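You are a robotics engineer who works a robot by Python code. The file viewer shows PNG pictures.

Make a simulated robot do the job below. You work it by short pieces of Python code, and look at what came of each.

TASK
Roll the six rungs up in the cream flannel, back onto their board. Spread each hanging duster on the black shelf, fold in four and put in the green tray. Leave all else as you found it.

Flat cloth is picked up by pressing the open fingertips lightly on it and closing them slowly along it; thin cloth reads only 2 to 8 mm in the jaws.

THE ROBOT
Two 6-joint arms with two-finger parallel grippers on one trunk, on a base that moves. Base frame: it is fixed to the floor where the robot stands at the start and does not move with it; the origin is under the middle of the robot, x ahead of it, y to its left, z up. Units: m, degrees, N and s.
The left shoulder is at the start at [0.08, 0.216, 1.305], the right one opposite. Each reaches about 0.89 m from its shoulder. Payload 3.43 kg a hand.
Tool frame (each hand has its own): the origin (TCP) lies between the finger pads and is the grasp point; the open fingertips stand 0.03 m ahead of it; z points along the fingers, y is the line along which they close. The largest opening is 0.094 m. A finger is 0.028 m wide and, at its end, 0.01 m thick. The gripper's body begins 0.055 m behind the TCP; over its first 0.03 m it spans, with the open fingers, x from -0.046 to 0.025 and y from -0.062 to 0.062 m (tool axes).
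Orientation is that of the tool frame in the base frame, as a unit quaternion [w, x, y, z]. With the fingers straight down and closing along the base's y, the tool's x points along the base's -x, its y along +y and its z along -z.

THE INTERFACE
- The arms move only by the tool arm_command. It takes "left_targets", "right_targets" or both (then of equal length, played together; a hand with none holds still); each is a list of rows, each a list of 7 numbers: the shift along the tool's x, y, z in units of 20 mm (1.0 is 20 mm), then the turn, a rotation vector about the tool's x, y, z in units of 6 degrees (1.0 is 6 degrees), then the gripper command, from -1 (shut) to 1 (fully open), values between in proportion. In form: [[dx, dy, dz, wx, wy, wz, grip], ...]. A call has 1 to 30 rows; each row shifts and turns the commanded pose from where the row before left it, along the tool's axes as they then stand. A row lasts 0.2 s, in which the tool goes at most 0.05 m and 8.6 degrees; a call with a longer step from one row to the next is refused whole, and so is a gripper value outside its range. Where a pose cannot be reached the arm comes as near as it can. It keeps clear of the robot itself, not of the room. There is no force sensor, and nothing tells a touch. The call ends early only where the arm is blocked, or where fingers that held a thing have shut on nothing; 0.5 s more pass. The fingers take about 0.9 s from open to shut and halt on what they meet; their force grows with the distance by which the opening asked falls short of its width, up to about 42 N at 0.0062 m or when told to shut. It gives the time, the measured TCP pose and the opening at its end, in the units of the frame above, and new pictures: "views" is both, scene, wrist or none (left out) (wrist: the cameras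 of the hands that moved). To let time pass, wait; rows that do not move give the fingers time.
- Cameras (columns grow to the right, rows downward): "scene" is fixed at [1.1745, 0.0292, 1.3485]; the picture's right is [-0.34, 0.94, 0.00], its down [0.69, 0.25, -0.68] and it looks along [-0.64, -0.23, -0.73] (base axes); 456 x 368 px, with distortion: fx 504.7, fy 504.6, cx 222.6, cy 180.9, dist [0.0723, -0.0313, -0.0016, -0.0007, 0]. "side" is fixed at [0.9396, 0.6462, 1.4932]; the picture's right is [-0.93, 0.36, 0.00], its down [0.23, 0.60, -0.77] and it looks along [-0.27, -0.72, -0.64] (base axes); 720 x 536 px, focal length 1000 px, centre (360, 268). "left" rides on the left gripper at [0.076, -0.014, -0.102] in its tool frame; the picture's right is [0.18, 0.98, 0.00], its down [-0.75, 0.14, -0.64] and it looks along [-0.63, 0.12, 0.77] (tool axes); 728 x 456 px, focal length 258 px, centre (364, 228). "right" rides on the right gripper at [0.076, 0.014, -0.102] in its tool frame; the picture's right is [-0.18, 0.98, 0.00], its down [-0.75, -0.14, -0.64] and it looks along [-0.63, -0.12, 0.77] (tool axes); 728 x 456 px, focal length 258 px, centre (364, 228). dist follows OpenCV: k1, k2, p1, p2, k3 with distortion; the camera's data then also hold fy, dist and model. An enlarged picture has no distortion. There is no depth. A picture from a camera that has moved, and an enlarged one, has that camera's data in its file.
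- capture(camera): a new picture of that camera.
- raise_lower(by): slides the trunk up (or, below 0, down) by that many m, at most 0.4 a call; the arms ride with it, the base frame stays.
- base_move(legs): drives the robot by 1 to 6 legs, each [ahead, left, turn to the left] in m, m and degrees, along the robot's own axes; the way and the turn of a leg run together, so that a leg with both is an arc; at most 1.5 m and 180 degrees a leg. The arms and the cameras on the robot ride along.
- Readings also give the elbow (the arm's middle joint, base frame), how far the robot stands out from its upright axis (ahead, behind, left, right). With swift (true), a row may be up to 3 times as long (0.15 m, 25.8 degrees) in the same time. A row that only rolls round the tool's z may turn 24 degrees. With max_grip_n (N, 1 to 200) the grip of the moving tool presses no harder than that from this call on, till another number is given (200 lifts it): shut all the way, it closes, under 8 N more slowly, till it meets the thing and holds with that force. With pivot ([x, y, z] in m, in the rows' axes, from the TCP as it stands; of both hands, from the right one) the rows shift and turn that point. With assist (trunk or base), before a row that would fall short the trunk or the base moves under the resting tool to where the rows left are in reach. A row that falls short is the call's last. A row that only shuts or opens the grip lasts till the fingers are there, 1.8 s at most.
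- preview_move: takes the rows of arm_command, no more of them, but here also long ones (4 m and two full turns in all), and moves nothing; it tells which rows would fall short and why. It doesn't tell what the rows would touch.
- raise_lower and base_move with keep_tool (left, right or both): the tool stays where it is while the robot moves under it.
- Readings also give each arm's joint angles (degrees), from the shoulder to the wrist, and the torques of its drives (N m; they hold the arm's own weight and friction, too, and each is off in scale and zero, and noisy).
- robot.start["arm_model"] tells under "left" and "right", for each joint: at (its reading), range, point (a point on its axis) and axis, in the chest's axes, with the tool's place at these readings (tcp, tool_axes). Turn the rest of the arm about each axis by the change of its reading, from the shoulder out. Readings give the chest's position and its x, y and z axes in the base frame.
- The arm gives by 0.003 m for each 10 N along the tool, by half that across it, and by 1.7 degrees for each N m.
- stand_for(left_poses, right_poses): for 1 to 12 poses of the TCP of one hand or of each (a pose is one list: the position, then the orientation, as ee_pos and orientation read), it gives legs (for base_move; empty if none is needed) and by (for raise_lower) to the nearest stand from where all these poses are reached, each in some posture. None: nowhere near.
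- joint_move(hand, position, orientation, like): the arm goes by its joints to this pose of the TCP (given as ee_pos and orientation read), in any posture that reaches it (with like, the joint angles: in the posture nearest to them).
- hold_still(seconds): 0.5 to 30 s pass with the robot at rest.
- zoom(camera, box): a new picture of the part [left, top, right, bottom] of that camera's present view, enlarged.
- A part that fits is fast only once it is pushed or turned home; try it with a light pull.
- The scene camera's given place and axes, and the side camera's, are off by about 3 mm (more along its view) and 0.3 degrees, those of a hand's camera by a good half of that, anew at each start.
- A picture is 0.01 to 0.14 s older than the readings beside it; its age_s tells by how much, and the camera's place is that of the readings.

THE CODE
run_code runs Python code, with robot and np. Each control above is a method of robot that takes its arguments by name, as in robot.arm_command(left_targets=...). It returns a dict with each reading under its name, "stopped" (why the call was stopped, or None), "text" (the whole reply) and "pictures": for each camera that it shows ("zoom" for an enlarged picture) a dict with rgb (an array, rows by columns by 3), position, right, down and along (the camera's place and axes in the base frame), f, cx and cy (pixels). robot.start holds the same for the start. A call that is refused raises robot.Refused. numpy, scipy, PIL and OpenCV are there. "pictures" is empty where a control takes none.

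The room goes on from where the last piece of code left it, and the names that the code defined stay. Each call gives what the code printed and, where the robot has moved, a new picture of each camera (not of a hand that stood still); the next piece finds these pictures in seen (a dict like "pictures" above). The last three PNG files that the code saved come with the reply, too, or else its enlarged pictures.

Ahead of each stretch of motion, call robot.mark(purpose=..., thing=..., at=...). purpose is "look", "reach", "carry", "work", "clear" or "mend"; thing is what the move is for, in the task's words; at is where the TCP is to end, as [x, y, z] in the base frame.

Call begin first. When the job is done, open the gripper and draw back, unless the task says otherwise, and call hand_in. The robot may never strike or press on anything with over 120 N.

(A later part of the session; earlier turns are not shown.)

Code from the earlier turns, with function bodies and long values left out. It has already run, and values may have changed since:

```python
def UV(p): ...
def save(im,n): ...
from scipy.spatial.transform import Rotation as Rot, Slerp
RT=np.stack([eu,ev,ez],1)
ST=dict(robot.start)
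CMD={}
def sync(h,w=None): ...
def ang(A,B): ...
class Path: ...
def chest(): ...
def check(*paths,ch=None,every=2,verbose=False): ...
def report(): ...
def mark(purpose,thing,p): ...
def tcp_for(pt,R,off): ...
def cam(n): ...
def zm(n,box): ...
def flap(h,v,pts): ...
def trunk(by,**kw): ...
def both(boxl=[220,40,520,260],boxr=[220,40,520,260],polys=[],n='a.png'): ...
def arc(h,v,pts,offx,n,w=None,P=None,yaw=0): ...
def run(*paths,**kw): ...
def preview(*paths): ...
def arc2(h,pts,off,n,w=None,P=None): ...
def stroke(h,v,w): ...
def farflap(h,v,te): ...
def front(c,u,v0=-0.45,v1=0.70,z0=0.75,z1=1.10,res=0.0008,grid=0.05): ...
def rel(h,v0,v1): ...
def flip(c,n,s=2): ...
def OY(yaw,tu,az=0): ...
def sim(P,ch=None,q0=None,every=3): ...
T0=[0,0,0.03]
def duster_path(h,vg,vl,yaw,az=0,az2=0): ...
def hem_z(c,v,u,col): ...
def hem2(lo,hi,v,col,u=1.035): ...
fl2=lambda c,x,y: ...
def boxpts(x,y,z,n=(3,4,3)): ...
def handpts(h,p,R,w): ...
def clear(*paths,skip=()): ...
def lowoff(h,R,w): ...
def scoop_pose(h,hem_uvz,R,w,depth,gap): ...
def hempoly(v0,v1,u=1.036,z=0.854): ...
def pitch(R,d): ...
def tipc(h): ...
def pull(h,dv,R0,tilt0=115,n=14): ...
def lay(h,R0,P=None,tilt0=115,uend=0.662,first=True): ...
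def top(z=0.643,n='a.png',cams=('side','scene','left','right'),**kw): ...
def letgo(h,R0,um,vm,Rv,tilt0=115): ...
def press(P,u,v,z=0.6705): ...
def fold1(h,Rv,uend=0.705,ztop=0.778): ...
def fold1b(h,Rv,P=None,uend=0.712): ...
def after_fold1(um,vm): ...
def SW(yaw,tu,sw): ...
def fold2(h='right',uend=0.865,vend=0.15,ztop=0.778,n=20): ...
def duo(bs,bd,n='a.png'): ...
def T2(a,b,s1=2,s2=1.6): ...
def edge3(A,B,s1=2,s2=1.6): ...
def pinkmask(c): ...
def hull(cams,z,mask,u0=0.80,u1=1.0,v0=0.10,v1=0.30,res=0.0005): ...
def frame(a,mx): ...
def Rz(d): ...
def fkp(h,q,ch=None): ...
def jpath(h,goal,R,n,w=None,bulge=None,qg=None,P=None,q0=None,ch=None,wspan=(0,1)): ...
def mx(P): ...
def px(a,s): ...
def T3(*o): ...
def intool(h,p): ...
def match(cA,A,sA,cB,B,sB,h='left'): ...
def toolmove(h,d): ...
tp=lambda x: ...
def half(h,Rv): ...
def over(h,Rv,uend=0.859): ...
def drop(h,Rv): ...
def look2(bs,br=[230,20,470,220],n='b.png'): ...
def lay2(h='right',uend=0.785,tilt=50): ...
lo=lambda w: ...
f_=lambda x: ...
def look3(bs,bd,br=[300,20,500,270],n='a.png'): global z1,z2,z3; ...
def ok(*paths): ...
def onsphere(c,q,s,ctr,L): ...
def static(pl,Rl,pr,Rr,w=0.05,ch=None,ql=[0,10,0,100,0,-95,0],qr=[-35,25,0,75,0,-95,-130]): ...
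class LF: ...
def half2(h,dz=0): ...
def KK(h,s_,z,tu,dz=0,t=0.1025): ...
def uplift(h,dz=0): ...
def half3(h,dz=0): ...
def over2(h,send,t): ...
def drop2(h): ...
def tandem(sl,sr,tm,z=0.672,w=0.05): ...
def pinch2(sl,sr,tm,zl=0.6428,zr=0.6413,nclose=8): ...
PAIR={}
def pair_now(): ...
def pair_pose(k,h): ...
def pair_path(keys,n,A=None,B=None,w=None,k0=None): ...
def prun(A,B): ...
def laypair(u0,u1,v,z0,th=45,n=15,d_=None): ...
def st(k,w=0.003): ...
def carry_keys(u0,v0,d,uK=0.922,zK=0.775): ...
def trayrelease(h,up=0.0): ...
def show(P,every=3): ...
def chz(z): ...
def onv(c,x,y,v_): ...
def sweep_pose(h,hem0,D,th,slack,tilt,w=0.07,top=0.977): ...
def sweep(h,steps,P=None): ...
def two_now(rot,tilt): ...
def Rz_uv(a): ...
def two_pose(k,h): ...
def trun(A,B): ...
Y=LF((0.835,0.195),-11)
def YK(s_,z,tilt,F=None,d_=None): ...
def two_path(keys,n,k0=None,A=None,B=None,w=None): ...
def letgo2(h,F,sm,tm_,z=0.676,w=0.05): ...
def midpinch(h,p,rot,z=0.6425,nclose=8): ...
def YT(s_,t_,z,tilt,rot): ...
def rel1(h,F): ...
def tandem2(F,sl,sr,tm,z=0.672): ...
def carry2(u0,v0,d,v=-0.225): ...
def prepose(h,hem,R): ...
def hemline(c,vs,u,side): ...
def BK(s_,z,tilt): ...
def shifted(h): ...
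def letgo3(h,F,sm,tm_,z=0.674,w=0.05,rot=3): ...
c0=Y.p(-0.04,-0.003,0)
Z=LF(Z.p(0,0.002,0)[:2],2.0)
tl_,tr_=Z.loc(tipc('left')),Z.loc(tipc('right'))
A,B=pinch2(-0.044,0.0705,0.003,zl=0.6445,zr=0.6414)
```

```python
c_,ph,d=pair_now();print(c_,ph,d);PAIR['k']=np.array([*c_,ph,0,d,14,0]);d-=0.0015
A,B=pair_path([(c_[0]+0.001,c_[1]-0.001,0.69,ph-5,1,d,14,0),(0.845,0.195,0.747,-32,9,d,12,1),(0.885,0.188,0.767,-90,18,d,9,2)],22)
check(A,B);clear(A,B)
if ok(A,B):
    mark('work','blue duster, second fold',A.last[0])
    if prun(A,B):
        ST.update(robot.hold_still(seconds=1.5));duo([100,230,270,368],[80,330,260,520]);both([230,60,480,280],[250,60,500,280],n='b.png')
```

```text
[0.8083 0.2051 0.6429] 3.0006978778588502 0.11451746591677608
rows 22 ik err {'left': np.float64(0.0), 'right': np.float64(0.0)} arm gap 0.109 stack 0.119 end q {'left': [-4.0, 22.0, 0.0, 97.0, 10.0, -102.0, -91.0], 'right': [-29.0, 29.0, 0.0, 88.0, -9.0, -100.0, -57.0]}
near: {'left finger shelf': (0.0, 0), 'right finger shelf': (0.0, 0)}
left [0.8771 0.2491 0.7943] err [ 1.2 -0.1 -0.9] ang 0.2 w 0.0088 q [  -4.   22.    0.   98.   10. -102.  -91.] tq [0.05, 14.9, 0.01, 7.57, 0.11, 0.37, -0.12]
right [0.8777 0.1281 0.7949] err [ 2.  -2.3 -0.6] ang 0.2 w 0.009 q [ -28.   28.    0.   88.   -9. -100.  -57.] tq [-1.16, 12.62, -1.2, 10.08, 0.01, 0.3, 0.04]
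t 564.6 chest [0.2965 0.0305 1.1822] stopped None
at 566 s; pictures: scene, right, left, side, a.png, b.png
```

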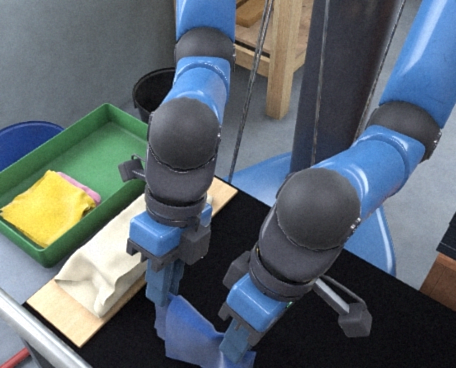

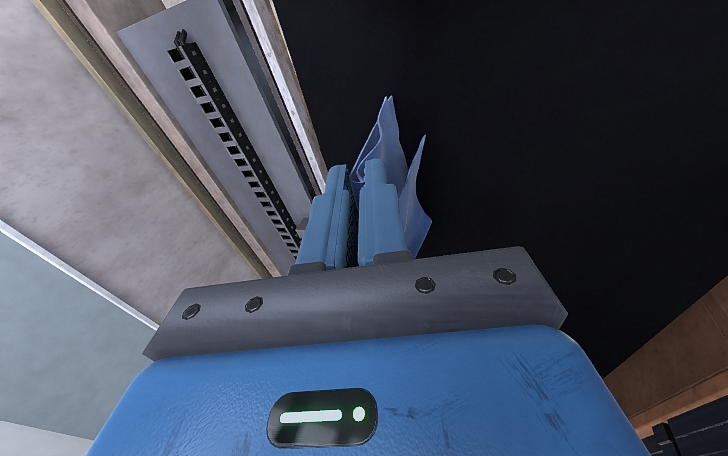

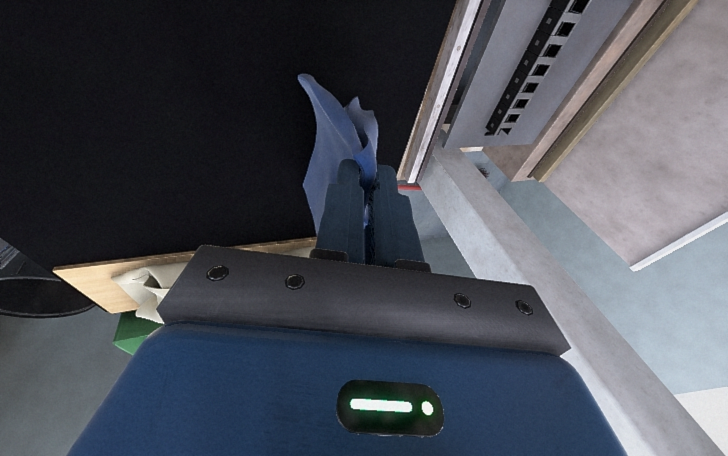

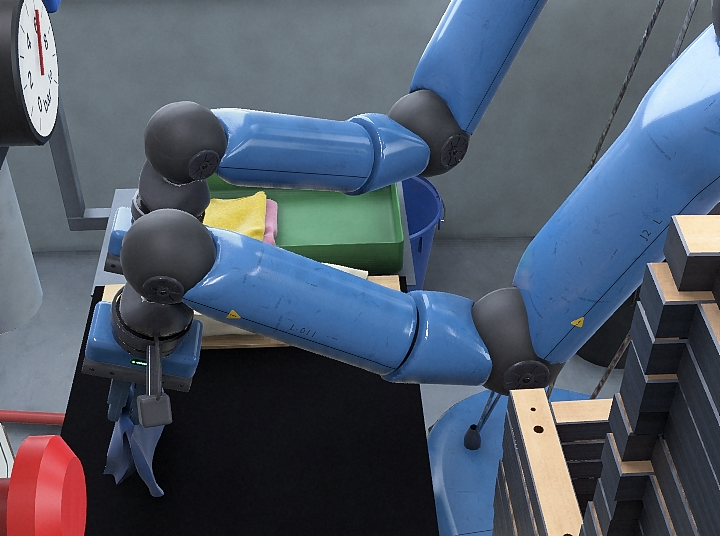

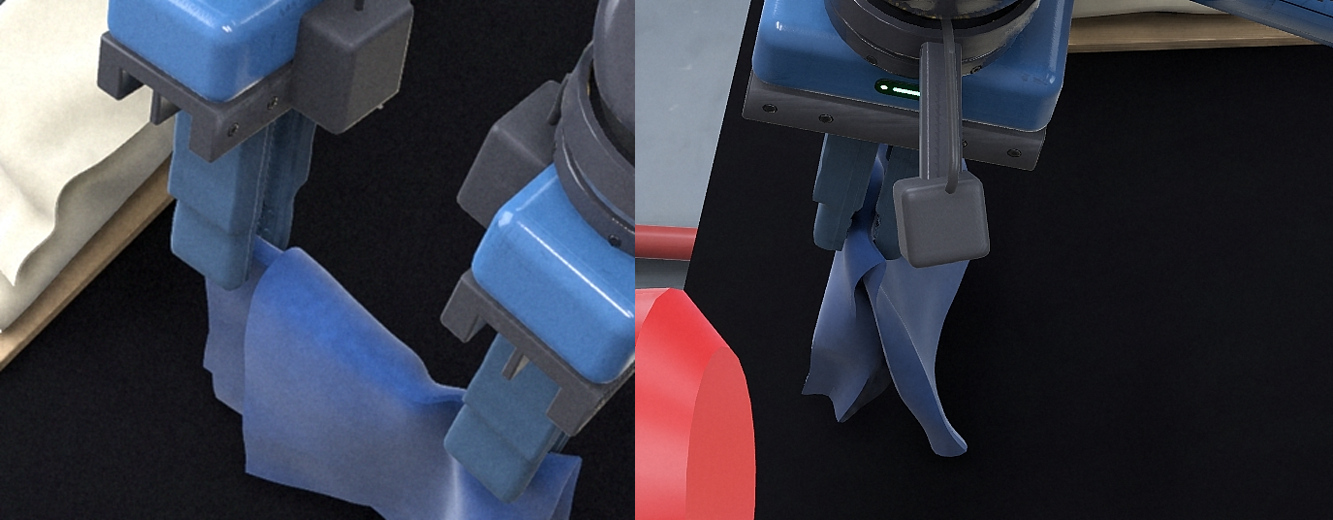

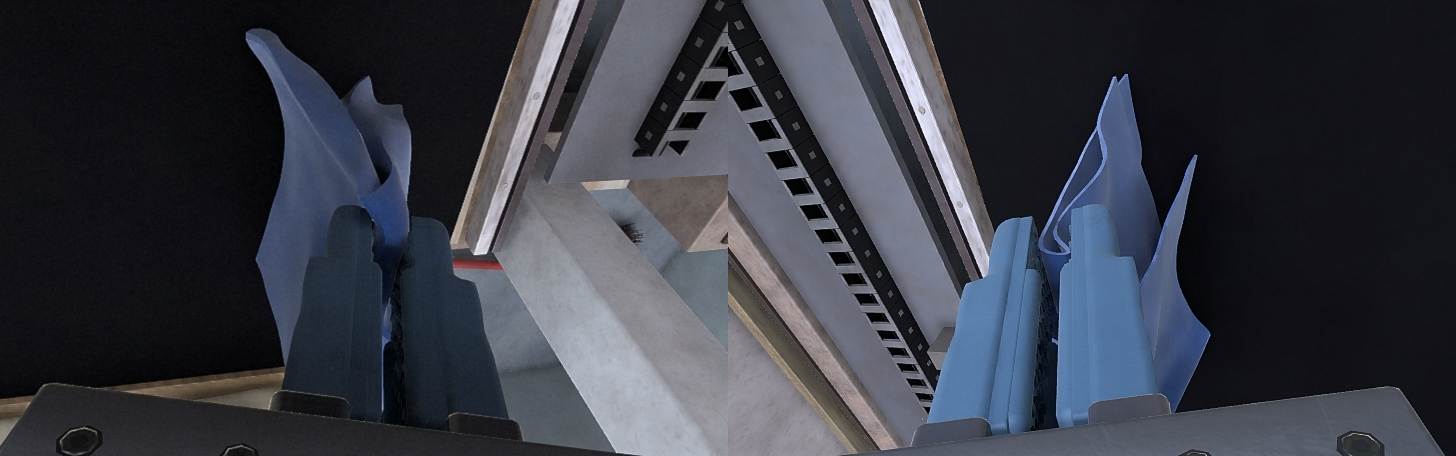

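```python
z2=zm('side',[80,330,260,520]);z3=zm('left',[230,60,480,280]);z4=zm('right',[250,60,500,280]);s2=520/536
print('near left corner',T3((z2,(958-636,453),s2),(z3,(254,32),1),(z4,(1208-728,335),1)));print('near right',T3((z3,(257,260),1),(z4,(1196-728,155),1)))
A,B=pair_path([(0.866,0.188,0.749,-90,25,d,9,2),(0.82,0.188,0.732,-90,32,d,9,2),(0.778,0.188,0.692,-90,39,d,9,2),(0.745,0.188,0.658,-90,42,d,9,2)],16)
check(A,B);clear(A,B)
if ok(A,B):
    mark('work','blue duster, second fold',A.last[0])
    if prun(A,B): duo([150,210,300,368],[150,360,300,520]);both([300,60,520,280],[220,60,440,280],n='b.png')
```

```text
near left corner (array([0.8652, 0.2602, 0.6533]), [0.0011, 0.0006, 0.0005])
near right (array([0.8665, 0.1516, 0.6577]), [0.001, 0.001])
rows 16 ik err {'left': np.float64(0.0), 'right': np.float64(0.0)} arm gap 0.119 stack 0.107 end q {'left': [-1.0, -18.0, 0.0, 115.0, 16.0, -57.0, -103.0], 'right': [-51.0, -1.0, 0.0, 100.0, -35.0, -75.0, -31.0]}
near: {'left finger shelf': (0.009, 16), 'right finger shelf': (0.01, 16), 'right cam roll': (0.021, 16)}
left [0.726  0.2502 0.6792] err [ 0.8  1.  -0.8] ang 0.4 w 0.0088 q [  -0.  -18.    0.  115.   16.  -58. -104.] tq [-0.02, 3.59, -0.1, 8.26, 0.25, 0.65, -0.1]
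right [0.7274 0.129  0.6799] err [ 2.4 -1.4 -0.4] ang 0.3 w 0.0092 q [-50.  -1.   0. 100. -34. -75. -31.] tq [-0.24, 6.56, -1.04, 10.12, -0.34, 0.49, 0.05]
t 569.8 chest [0.2962 0.0305 1.1822] stopped None
at 570 s; pictures: scene, right, left, side, a.png, b.png
```

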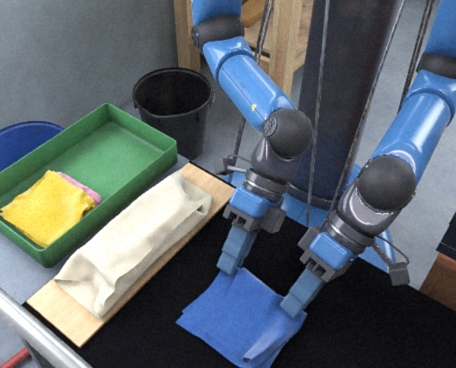

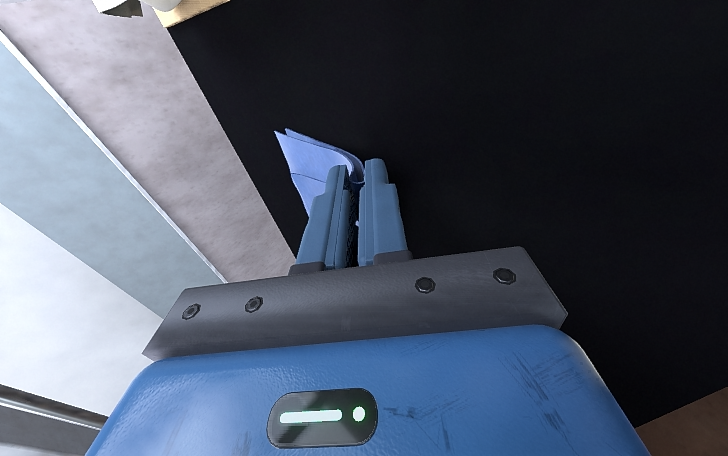

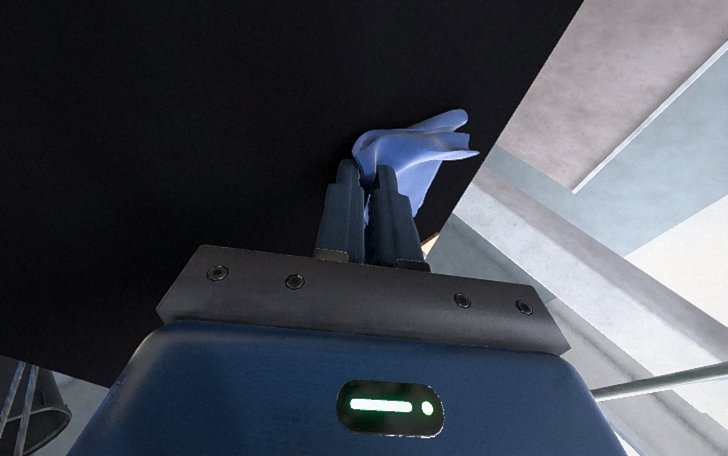

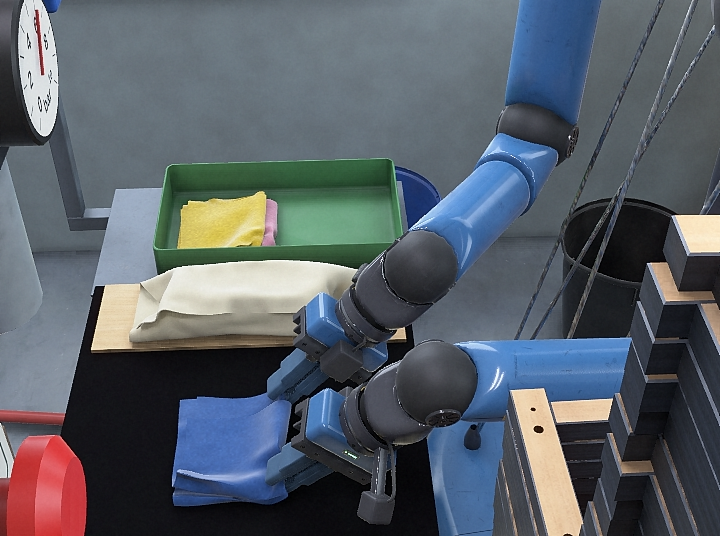

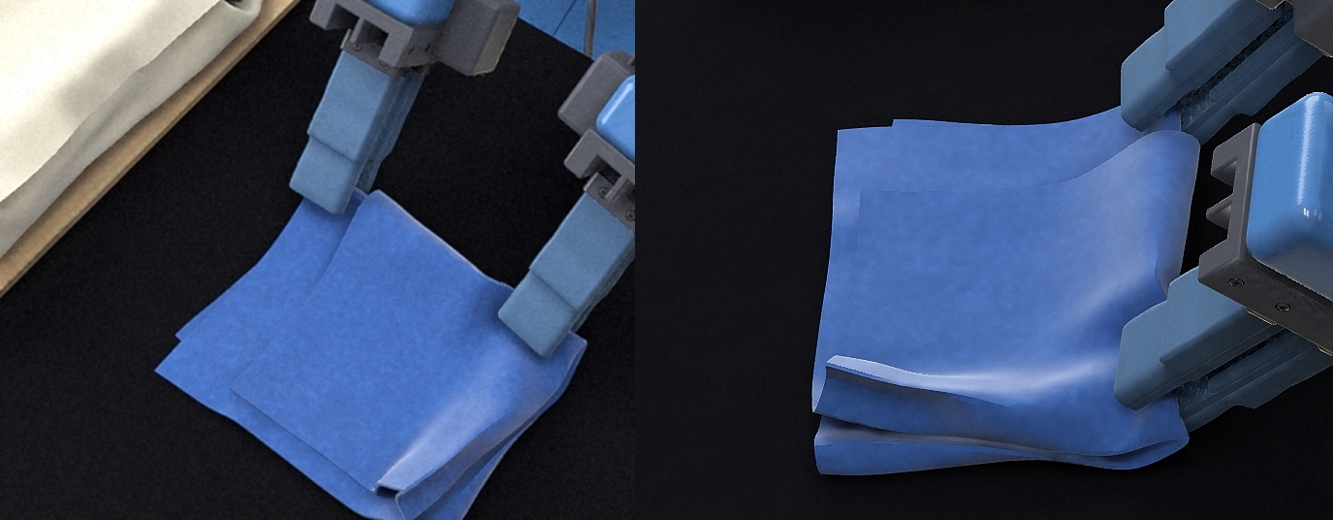

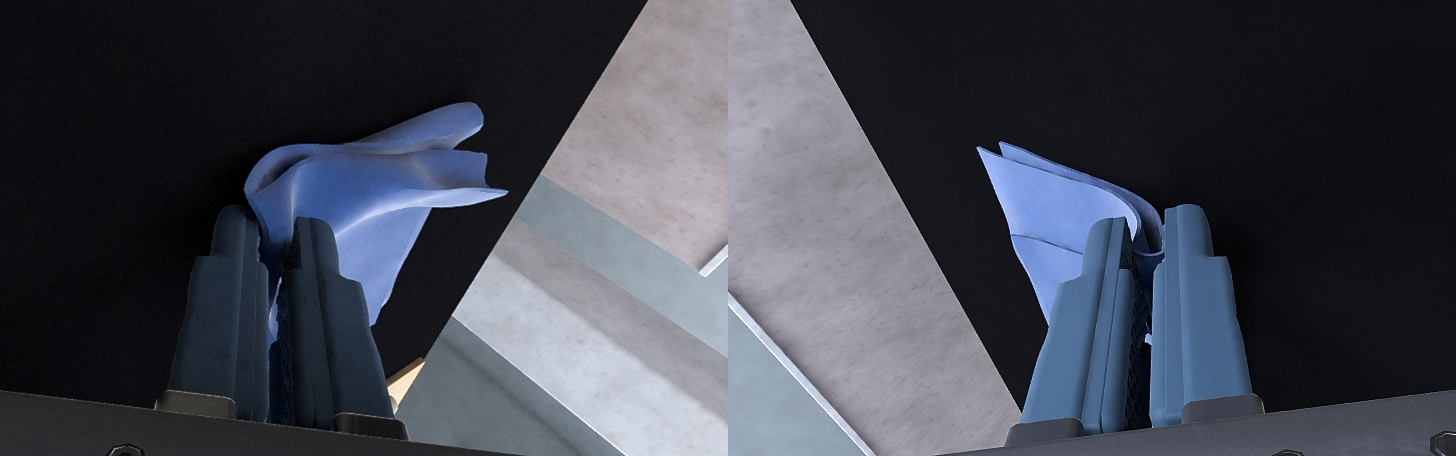

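```python
z1=zm('scene',[150,210,300,368]);z2=zm('side',[150,360,300,520]);z3=zm('left',[300,60,520,280]);z4=zm('right',[220,60,440,280]);s1=520/373
print('lip tip',T3((z1,(378,488),s1),(z2,(829-636,360),s2),(z3,(507,192),1)))
print('lip base',T3((z2,(814-636,413),s2),(z3,(486,154),1)))
print('C',T3((z1,(155,371),s1),(z2,(838-636,129),s2),(z4,(977-728,148),1)))
print('B',T3((z1,(175,336),s1),(z2,(893-636,120),s2),(z4,(999-728,142),1)))
print('D',T3((z1,(231,392),s1),(z2,(860-636,190),s2),(z4,(1011-728,235),1)))
save(np.hstack([f_(z1),f_(z2)]),'a.png')
```

```text
lip tip (array([0.8517, 0.2417, 0.6712]), [0.0046, 0.0033, 0.0042])
lip base (array([0.854 , 0.2531, 0.6571]), [0.0, 0.0])
C (array([0.8602, 0.1191, 0.6439]), [0.0004, 0.0002, 0.0003])
B (array([0.8413, 0.1148, 0.6434]), [0.0005, 0.0004, 0.0003])
D (array([0.8491, 0.154 , 0.6502]), [0.0006, 0.0005, 0.0004])
at 570 s; pictures: a.png
```

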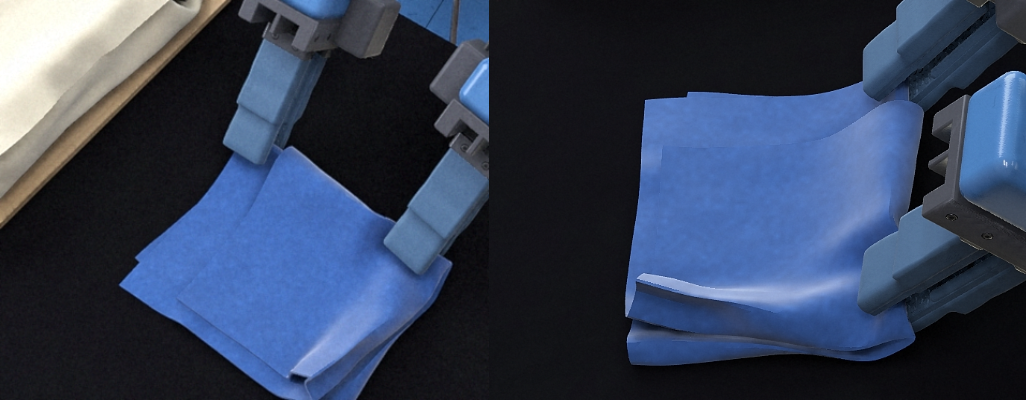

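```python
cp,cR=chest();hd=RT.T@cR[:,0];print('heading',hd,'chest',UV(cp),{k:ST[k] for k in ST if 'base' in k or 'stands' in k})
def chmove(back,right=0): return cp-back*cR[:,0]-right*cR[:,1],cR
for back,right in [(0.135,0),(0.15,0),(0.12,0.04)]:
    print(back,right)
    for k in [(0.785,-0.221,0.80,-90,28,d,9,2),(0.66,-0.221,0.638,-90,22,d,9,2),(0.648,-0.221,0.638,-90,18,d,9,2)]:
        (pl,Rl),(pr,Rr)=pair_pose(k,'left'),pair_pose(k,'right');print('  ',k[:5],end=' ');static(pl,Rl,pr,Rr,w=0.009,ch=chmove(back,right),ql=[-55,30,0,60,-15,-70,-40],qr=[30,0,0,110,12,-85,-110])
```

```text
heading [0.9922 0.1243 0.    ] chest [0.2962 0.0305 1.1822] {'stands out': [0.49, 0.38, 0.34, 0.34]}
0.135 0
   (0.785, -0.221, 0.8, -90, 28) L [-46.  43.   0.  65. -10. -80. -55.] 0.0 R [  20.   17.    0.  110.    8. -100. -100.] 0.0 armgap 0.119 hands 0.039 wristL [ 0.68 -0.13  1.  ] wristR [ 0.67 -0.29  1.01]
   (0.66, -0.221, 0.638, -90, 22) L [-53.  26.   0.  67.  -9. -71. -45.] 0.0 R [  25.   -6.    0.  109.    8.  -83. -107.] 0.0 armgap 0.119 hands 0.039 wristL [ 0.57 -0.13  0.85] wristR [ 0.57 -0.29  0.86]
   (0.648, -0.221, 0.638, -90, 18) L [-52.  26.   0.  67.  -6. -75. -45.] 0.0 R [  24.   -5.    0.  109.    7.  -88. -107.] 0.0 armgap 0.119 hands 0.039 wristL [ 0.58 -0.13  0.86] wristR [ 0.58 -0.29  0.86]
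0.15 0
   (0.785, -0.221, 0.8, -90, 28) L [-44.  45.   0.  61.  -9. -78. -55.] 0.0 R [  20.   19.    0.  107.    8.  -99. -100.] 0.0 armgap 0.119 hands 0.039 wristL [ 0.68 -0.13  1.  ] wristR [ 0.67 -0.29  1.01]
   (0.66, -0.221, 0.638, -90, 22) L [-51.  28.   0.  64.  -9. -70. -46.] 0.0 R [  24.   -4.    0.  107.    8.  -83. -106.] 0.0 armgap 0.119 hands 0.039 wristL [ 0.57 -0.13  0.85] wristR [ 0.57 -0.29  0.86]
   (0.648, -0.221, 0.638, -90, 18) L [-51.  28.   0.  64.  -6. -74. -47.] 0.0 R [  23.   -3.    0.  107.    7.  -88. -106.] 0.0 armgap 0.119 hands 0.039 wristL [ 0.58 -0.13  0.86] wristR [ 0.58 -0.29  0.86]
0.12 0.04
   (0.785, -0.221, 0.8, -90, 28) L [-44.  36.   0.  77.  -9. -86. -57.] 0.0 R [  16.   13.    0.  115.    6. -101.  -96.] 0.0 armgap 0.119 hands 0.039 wristL [ 0.68 -0.13  1.  ] wristR [ 0.67 -0.29  1.01]
   (0.66, -0.221, 0.638, -90, 22) L [-51.  19.   0.  78.  -9. -75. -47.] 0.0 R [  19.  -10.    0.  113.    6.  -82. -102.] 0.0 armgap 0.119 hands 0.039 wristL [ 0.57 -0.13  0.85] wristR [ 0.57 -0.29  0.86]
   (0.648, -0.221, 0.638, -90, 18) L [-51.  19.   0.  79.  -6. -79. -47.] 0.0 R [  19.  -10.    0.  114.    5.  -87. -101.] 0.0 armgap 0.119 hands 0.039 wristL [ 0.58 -0.13  0.86] wristR [ 0.58 -0.29  0.86]
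at 570 s; pictures: none, as the robot has not moved
```

```python
A,B=pair_path([(0.777,0.186,0.715,-90,39,d,9,2),(0.81,0.163,0.79,-90,33,d,9,2),(0.84,0.075,0.836,-90,29,d,9,2),(0.87,-0.05,0.842,-90,28,d,9,2),(0.897,-0.155,0.83,-90,27,d,9,2),(0.905,-0.204,0.808,-90,27,d,9,2)],28)
check(A,B);clear(A,B);print(mx(A),mx(B))
if ok(A,B):
    mark('carry','blue duster, folded in four, to the green tray',A.last[0])
    if prun(A,B):
        duo([0,150,130,280],[80,130,260,280])
```

```text
rows 28 ik err {'left': np.float64(0.0), 'right': np.float64(0.0)} arm gap 0.119 stack 0.107 end q {'left': [-46.0, 42.0, 0.0, 69.0, -9.0, -84.0, -54.0], 'right': [21.0, 16.0, 0.0, 113.0, 8.0, -103.0, -100.0]}
near: {'left finger shelf': (0.009, 0), 'right finger shelf': (0.01, 0), 'right cam roll': (0.021, 0)}
(np.float64(0.025), np.float64(1.6)) (np.float64(0.025), np.float64(1.6))
left [ 0.8903 -0.1423  0.8336] err [-1.3  0.5 -0.8] ang 0.3 w 0.0088 q [-46.  42.   0.  69.  -9. -84. -55.] tq [0.14, 20.2, 0.07, 7.97, -0.21, 0.37, -0.19]
right [ 0.8936 -0.2637  0.8324] err [ 2.2 -2.1 -2.3] ang 0.1 w 0.009 q [  21.   17.    0.  112.    8. -103. -100.] tq [-1.21, 9.77, -1.2, 9.36, 0.21, 0.65, 0.11]
t 576.0 chest [0.2964 0.0306 1.1822] stopped None
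at 576 s; pictures: scene, right, left, side, a.png
```

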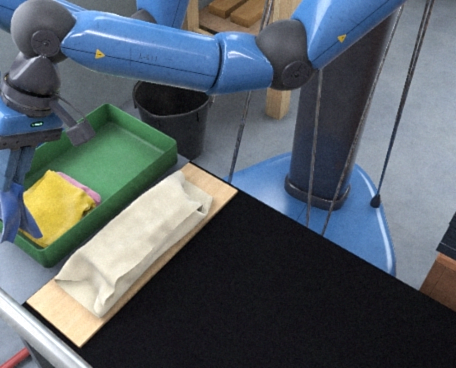

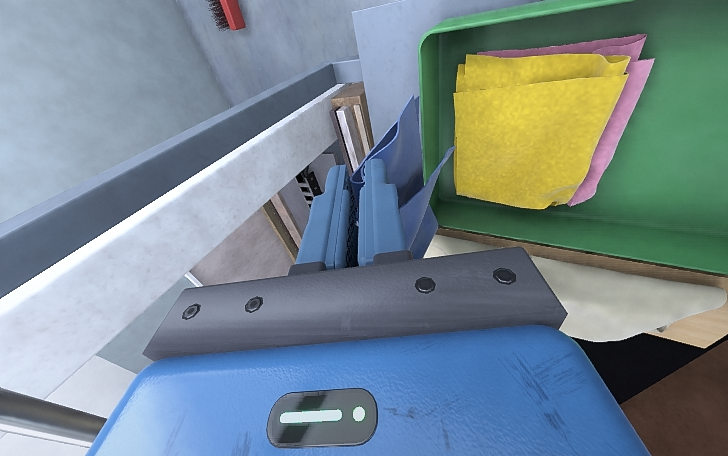

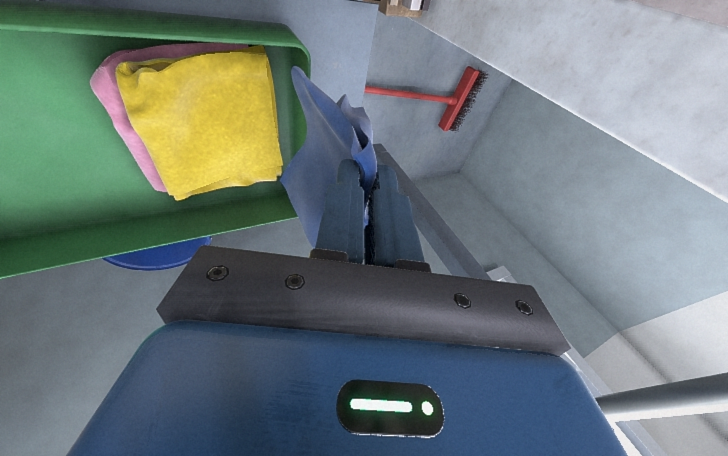

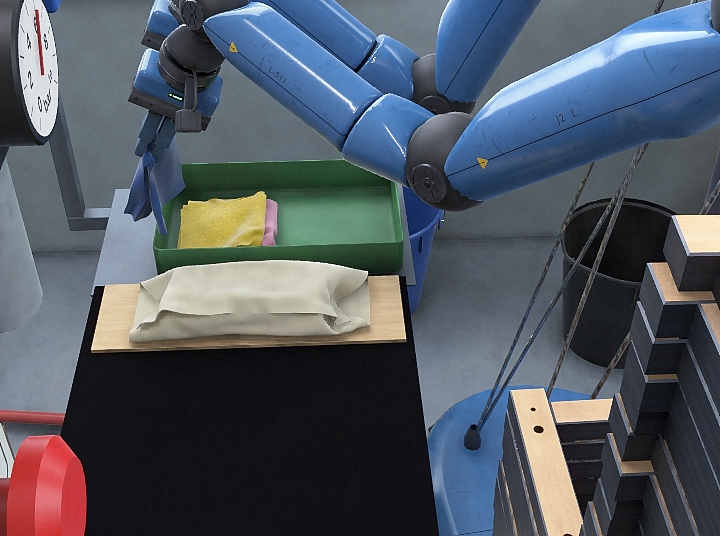

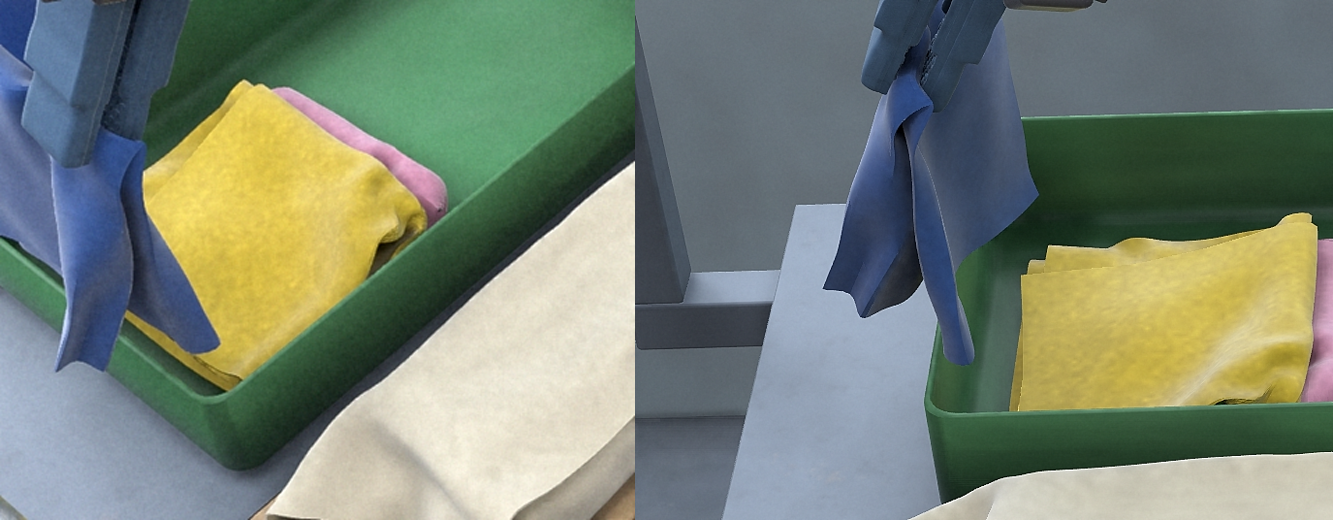

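```python
c1,R1=chest()
mark('carry','blue duster, folded in four, to the green tray',CMD['left'][0]-0.125*hd)
r=robot.base_move(legs=[[-0.125,0,0]]);ST.update(r);print(r['stopped'],r['text'][:200])
c2,R2=chest();dR=R2@R1.T;print(UV(c2-c1),np.degrees(Rot.from_matrix(dR).as_rotvec()))
for h in CMD:
    p,R,w=CMD[h];CMD[h]=(UV(c2+dR@(RT@p-c1)),dR@R,w)
report();print(pair_now())
ST.update(robot.hold_still(seconds=1.0))
duo([0,110,180,270],[140,110,410,280]);both([200,40,520,280],[210,40,530,280],n='b.png')
```

```text
None time: 577.6
left_ee_pos: [0.6706, -0.3887, 0.8362]
left_orientation: [0.234, 0.798, 0.551, 0.074]
left_gripper_width: 0.0088
left_joint angles: [-46.1, 41.8, 0.0, 68.9, -9.0, -84.0, -54.7]
left_joint 
[-0.1335 -0.0169 -0.0001] [-0.0392 -0.2565 -0.0876]
left [ 0.7585 -0.1598  0.8362] err [-0.9  0.6 -0.6] ang 0.4 w 0.0088 q [-46.  42.   0.  69.  -9. -84. -55.] tq [1.18, 21.0, -0.13, 7.93, -0.37, 0.49, -0.1]
right [ 0.761  -0.2813  0.8351] err [ 2.1 -2.2 -2. ] ang 0.1 w 0.009 q [  21.   16.    0.  112.    8. -103. -100.] tq [-0.64, 10.07, -1.16, 9.01, 0.36, 0.76, 0.08]
t 577.6 chest [0.1629 0.0137 1.1821] stopped None
(array([ 0.7728, -0.2216,  0.8104]), np.float64(-90.0876328916432), np.float64(0.11300928426790202))
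at 581 s; pictures: scene, right, left, side, a.png, b.png
```

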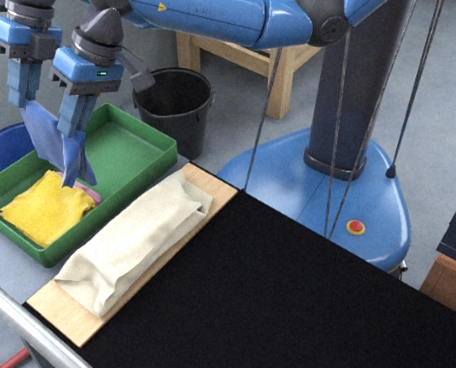

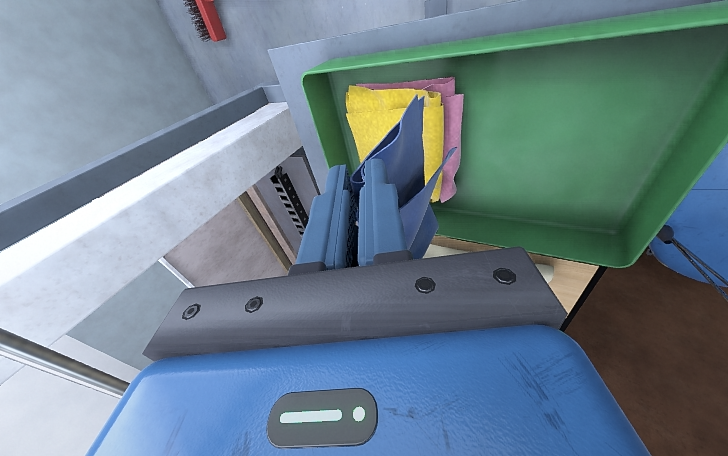

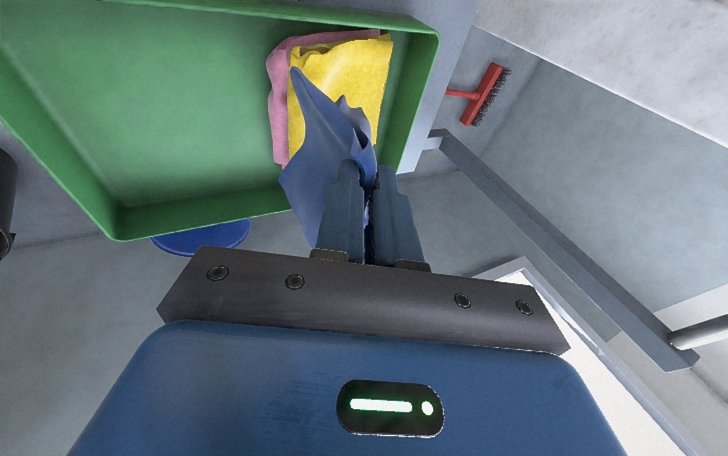

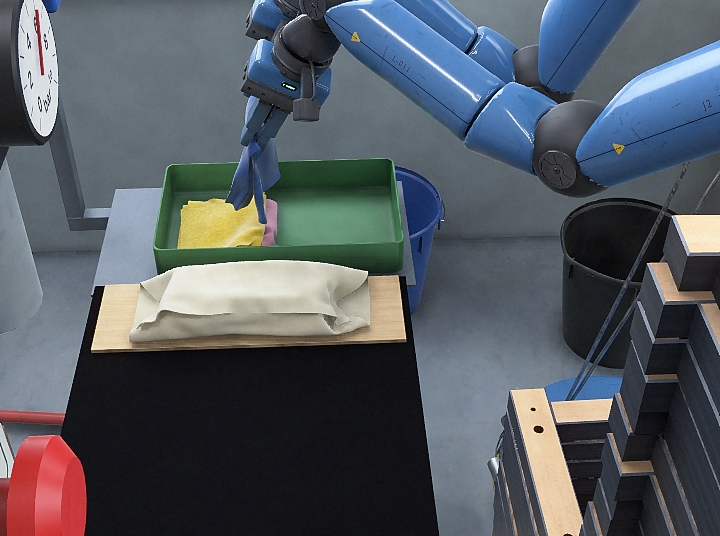

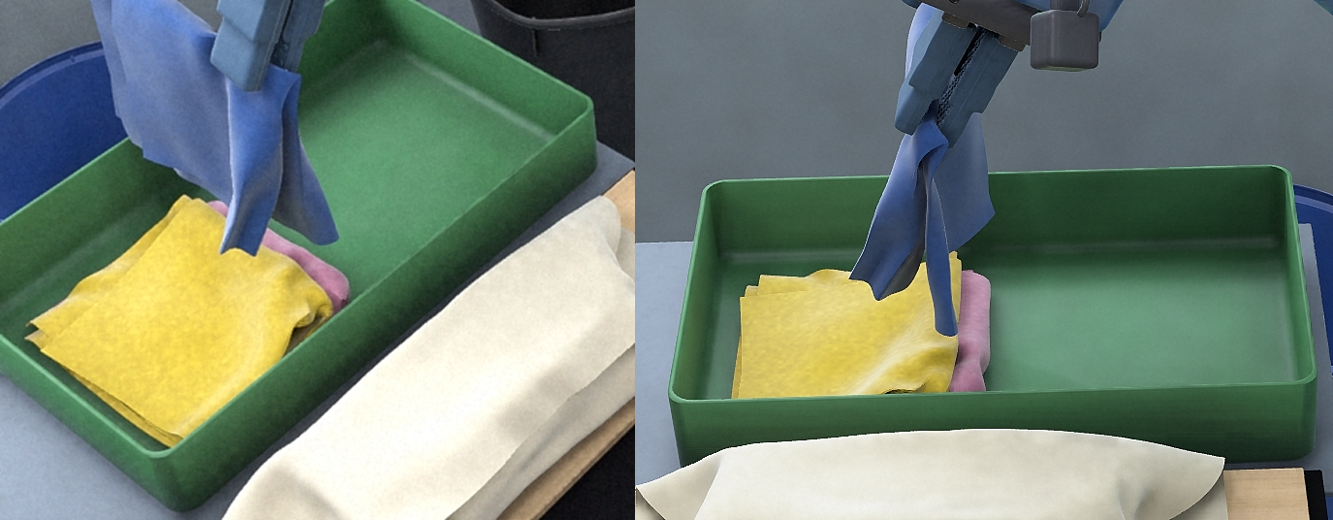

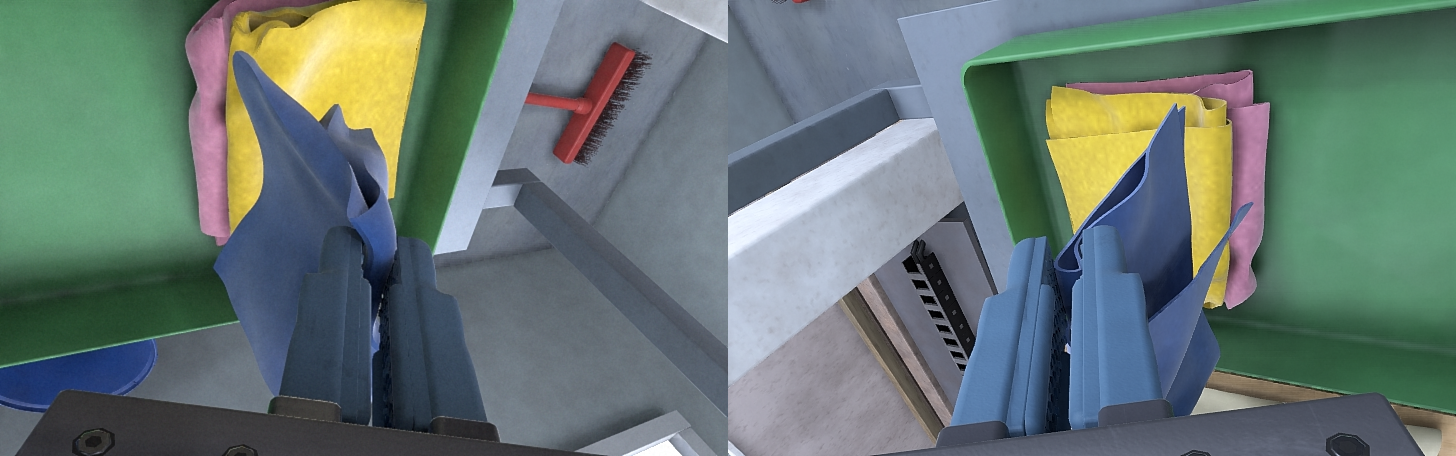

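```python
c_,ph,_=pair_now();PAIR['k']=np.array([*c_,ph,27.25,d,9,2]);v=-0.2205
for h in ('left','right'):
    p,R=pair_pose(PAIR['k'],h);print(h,(p-tipc(h)).round(4),ang(R,CMD[h][1]))
A,B=pair_path([(0.795,v,0.782,-90,29,d,9,2),(0.79,v,0.757,-90,30,d,9,2),(0.752,v,0.736,-90,30,d,9,2),(0.715,v,0.703,-90,29,d,9,2),(0.68,v,0.665,-90,26,d,9,2),(0.648,v,0.639,-90,22,d,9,2)],22)
check(A,B);clear(A,B)
if ok(A,B):
    mark('carry','blue duster, folded in four, into the green tray',A.last[0])
    if prun(A,B):
        duo([0,100,180,270],[140,130,410,280]);both([250,60,560,270],[190,60,500,270],n='b.png')
```

```text
left [ 0.  0. -0.] 0.043518780427597596
right [-0. -0.  0.] 0.04351878042760803
rows 22 ik err {'left': np.float64(0.0), 'right': np.float64(0.0)} arm gap 0.119 stack 0.164 end q {'left': [-54.0, 24.0, 0.0, 71.0, -10.0, -73.0, -44.0], 'right': [25.0, -8.0, 0.0, 112.0, 9.0, -83.0, -108.0]}
near: {'left finger tfloor': (0.011, 22), 'left finger tleft': (0.022, 22), 'left body tnear': (0.023, 20), 'left body tleft': (0.024, 20), 'right finger tfloor': (0.013, 22), 'right finger tright': (0.017, 22), 'right body tnear': (0.027, 20), 'right body tright': (0.028, 20)}
left [ 0.6376 -0.1581  0.6647] err [ 0.7  1.2 -1.8] ang 0.6 w 0.0088 q [-54.  24.   0.  70.  -9. -73. -44.] tq [0.42, 16.34, 0.36, 6.93, -0.1, 0.2, -0.16]
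right [ 0.6415 -0.2795  0.6625] err [ 4.7 -1.5 -4.3] ang 0.4 w 0.009 q [  25.   -8.    0.  110.    8.  -82. -108.] tq [-0.85, 4.12, -1.31, 10.62, 0.29, 0.42, 0.11]
t 586.4 chest [0.1672 0.0142 1.1822] stopped None
at 586 s; pictures: scene, right, left, side, a.png, b.png
```

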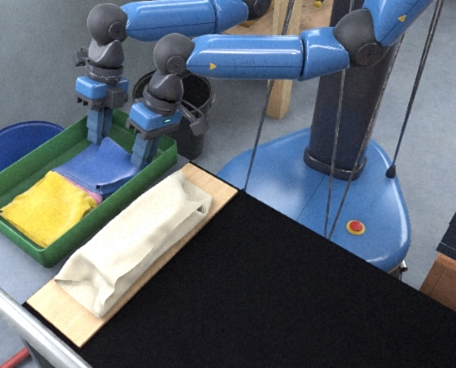

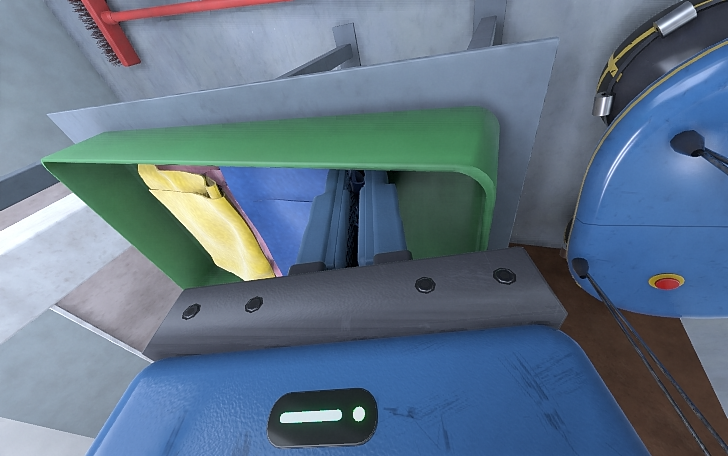

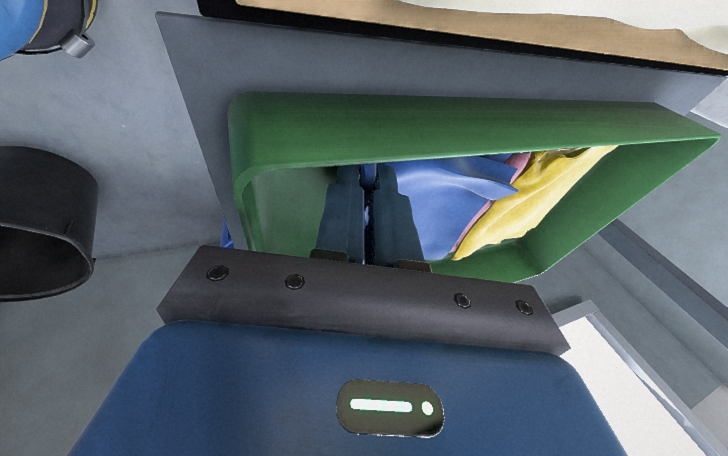

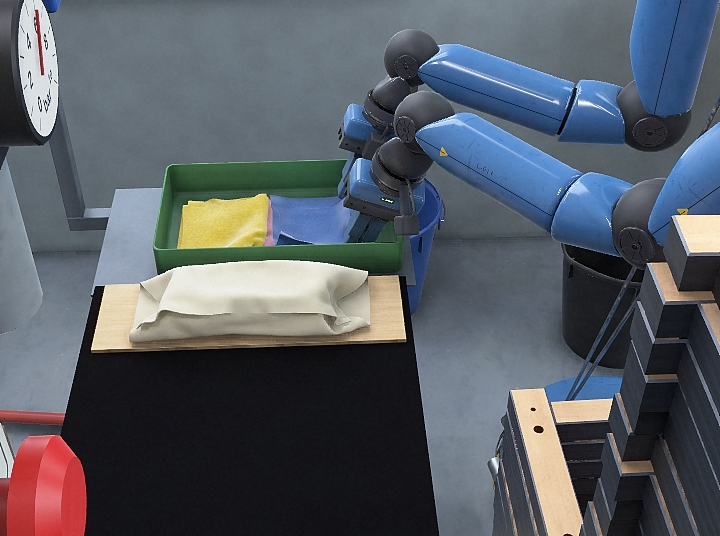

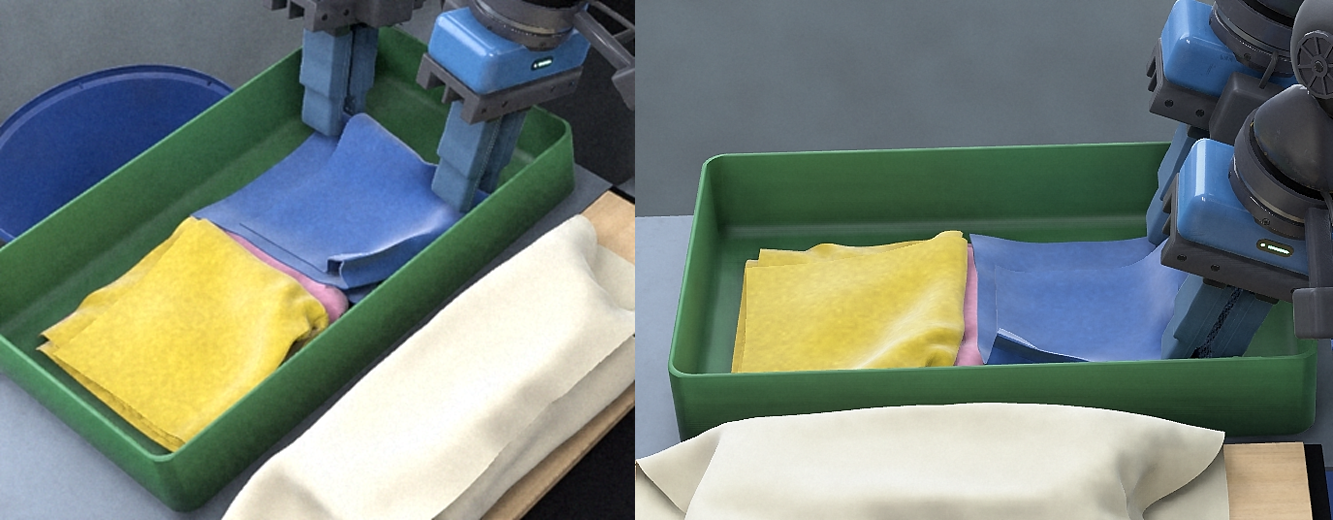

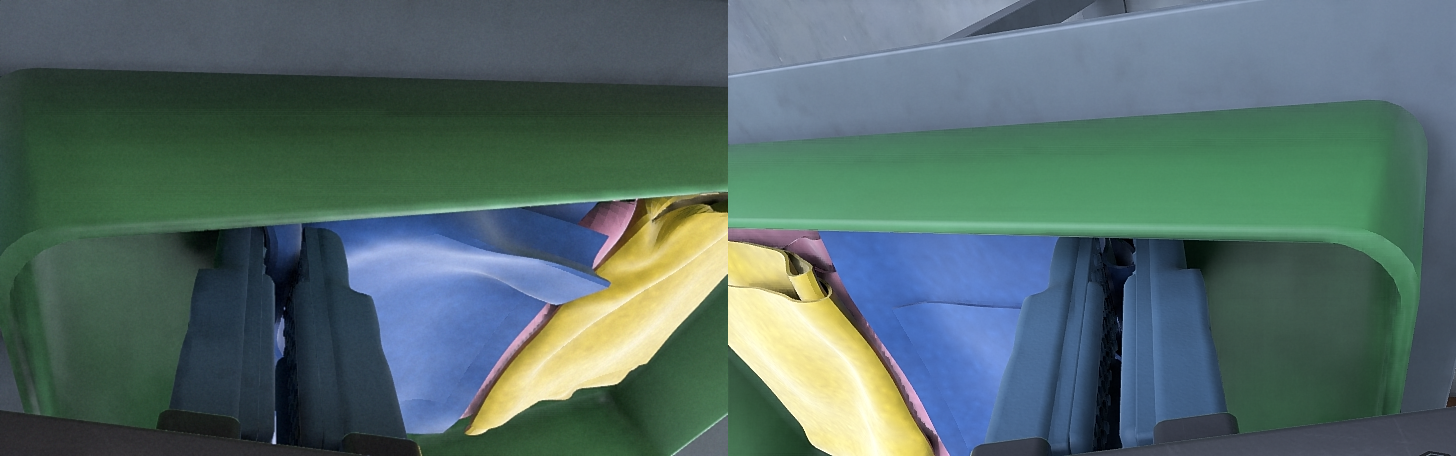

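```python
for h in ('left','right'): sync(h)
def trayrelease2(h,up=0.0):
    t=tipc(h);P=Path(h);R=CMD[h][1]
    for du,dz,w,dp in [(0,0.002,0.022,-1),(-0.001,0.003,0.036,-3),(-0.003,0.004,0.042,-5),(-0.005,0.005,0.042,-7),(-0.007,0.012,0.042,-9),(-0.006,0.026,0.042,-10),(-0.001,0.046,0.042,-10),(0.010,0.068,0.042,-9)]:
        Rr=pitch(R,dp);P.add(tcp_for(t+[du,0,dz+up],Rr,T0),Rr,w)
    return P
A,B=trayrelease2('left'),trayrelease2('right',0.001);check(A,B);clear(A,B)
if ok(A,B):
    mark('clear','blue duster, let go in the green tray',A.last[0]);run(A,B)
    duo([0,100,180,270],[140,130,410,280]);both([250,60,560,270],[190,60,500,270],n='b.png')
```

```text
rows 8 ik err {'left': np.float64(0.0), 'right': np.float64(0.0)} arm gap 0.122 stack 0.164 end q {'left': [-50.0, 30.0, 0.0, 74.0, -2.0, -89.0, -48.0], 'right': [23.0, 2.0, 0.0, 115.0, 5.0, -105.0, -104.0]}
near: {'left finger tfloor': (0.007, 2), 'left finger tnear': (0.013, 4), 'left finger tleft': (0.02, 0), 'left body tnear': (0.023, 0), 'left body tleft': (0.024, 0), 'right finger tfloor': (0.007, 2), 'right finger tnear': (0.018, 5), 'right finger tright': (0.015, 0), 'right body tnear': (0.022, 0), 'right body tright': (0.023, 0)}
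left [ 0.6524 -0.1576  0.7338] err [ 0.4  0.4 -0.3] ang 0.2 w 0.0415 q [-50.  30.   0.  74.  -2. -89. -48.] tq [-0.66, 17.54, 0.11, 7.68, -0.12, 0.27, -0.07]
right [ 0.6561 -0.2803  0.7332] err [ 0.1 -0.8  0.3] ang 0.4 w 0.042 q [  23.    2.    0.  115.    6. -105. -104.] tq [-0.22, 6.09, -1.07, 9.02, 0.34, 0.4, 0.07]
t 588.5 chest [0.1672 0.0141 1.1822] stopped None
at 589 s; pictures: scene, right, left, side, a.png, b.png
```

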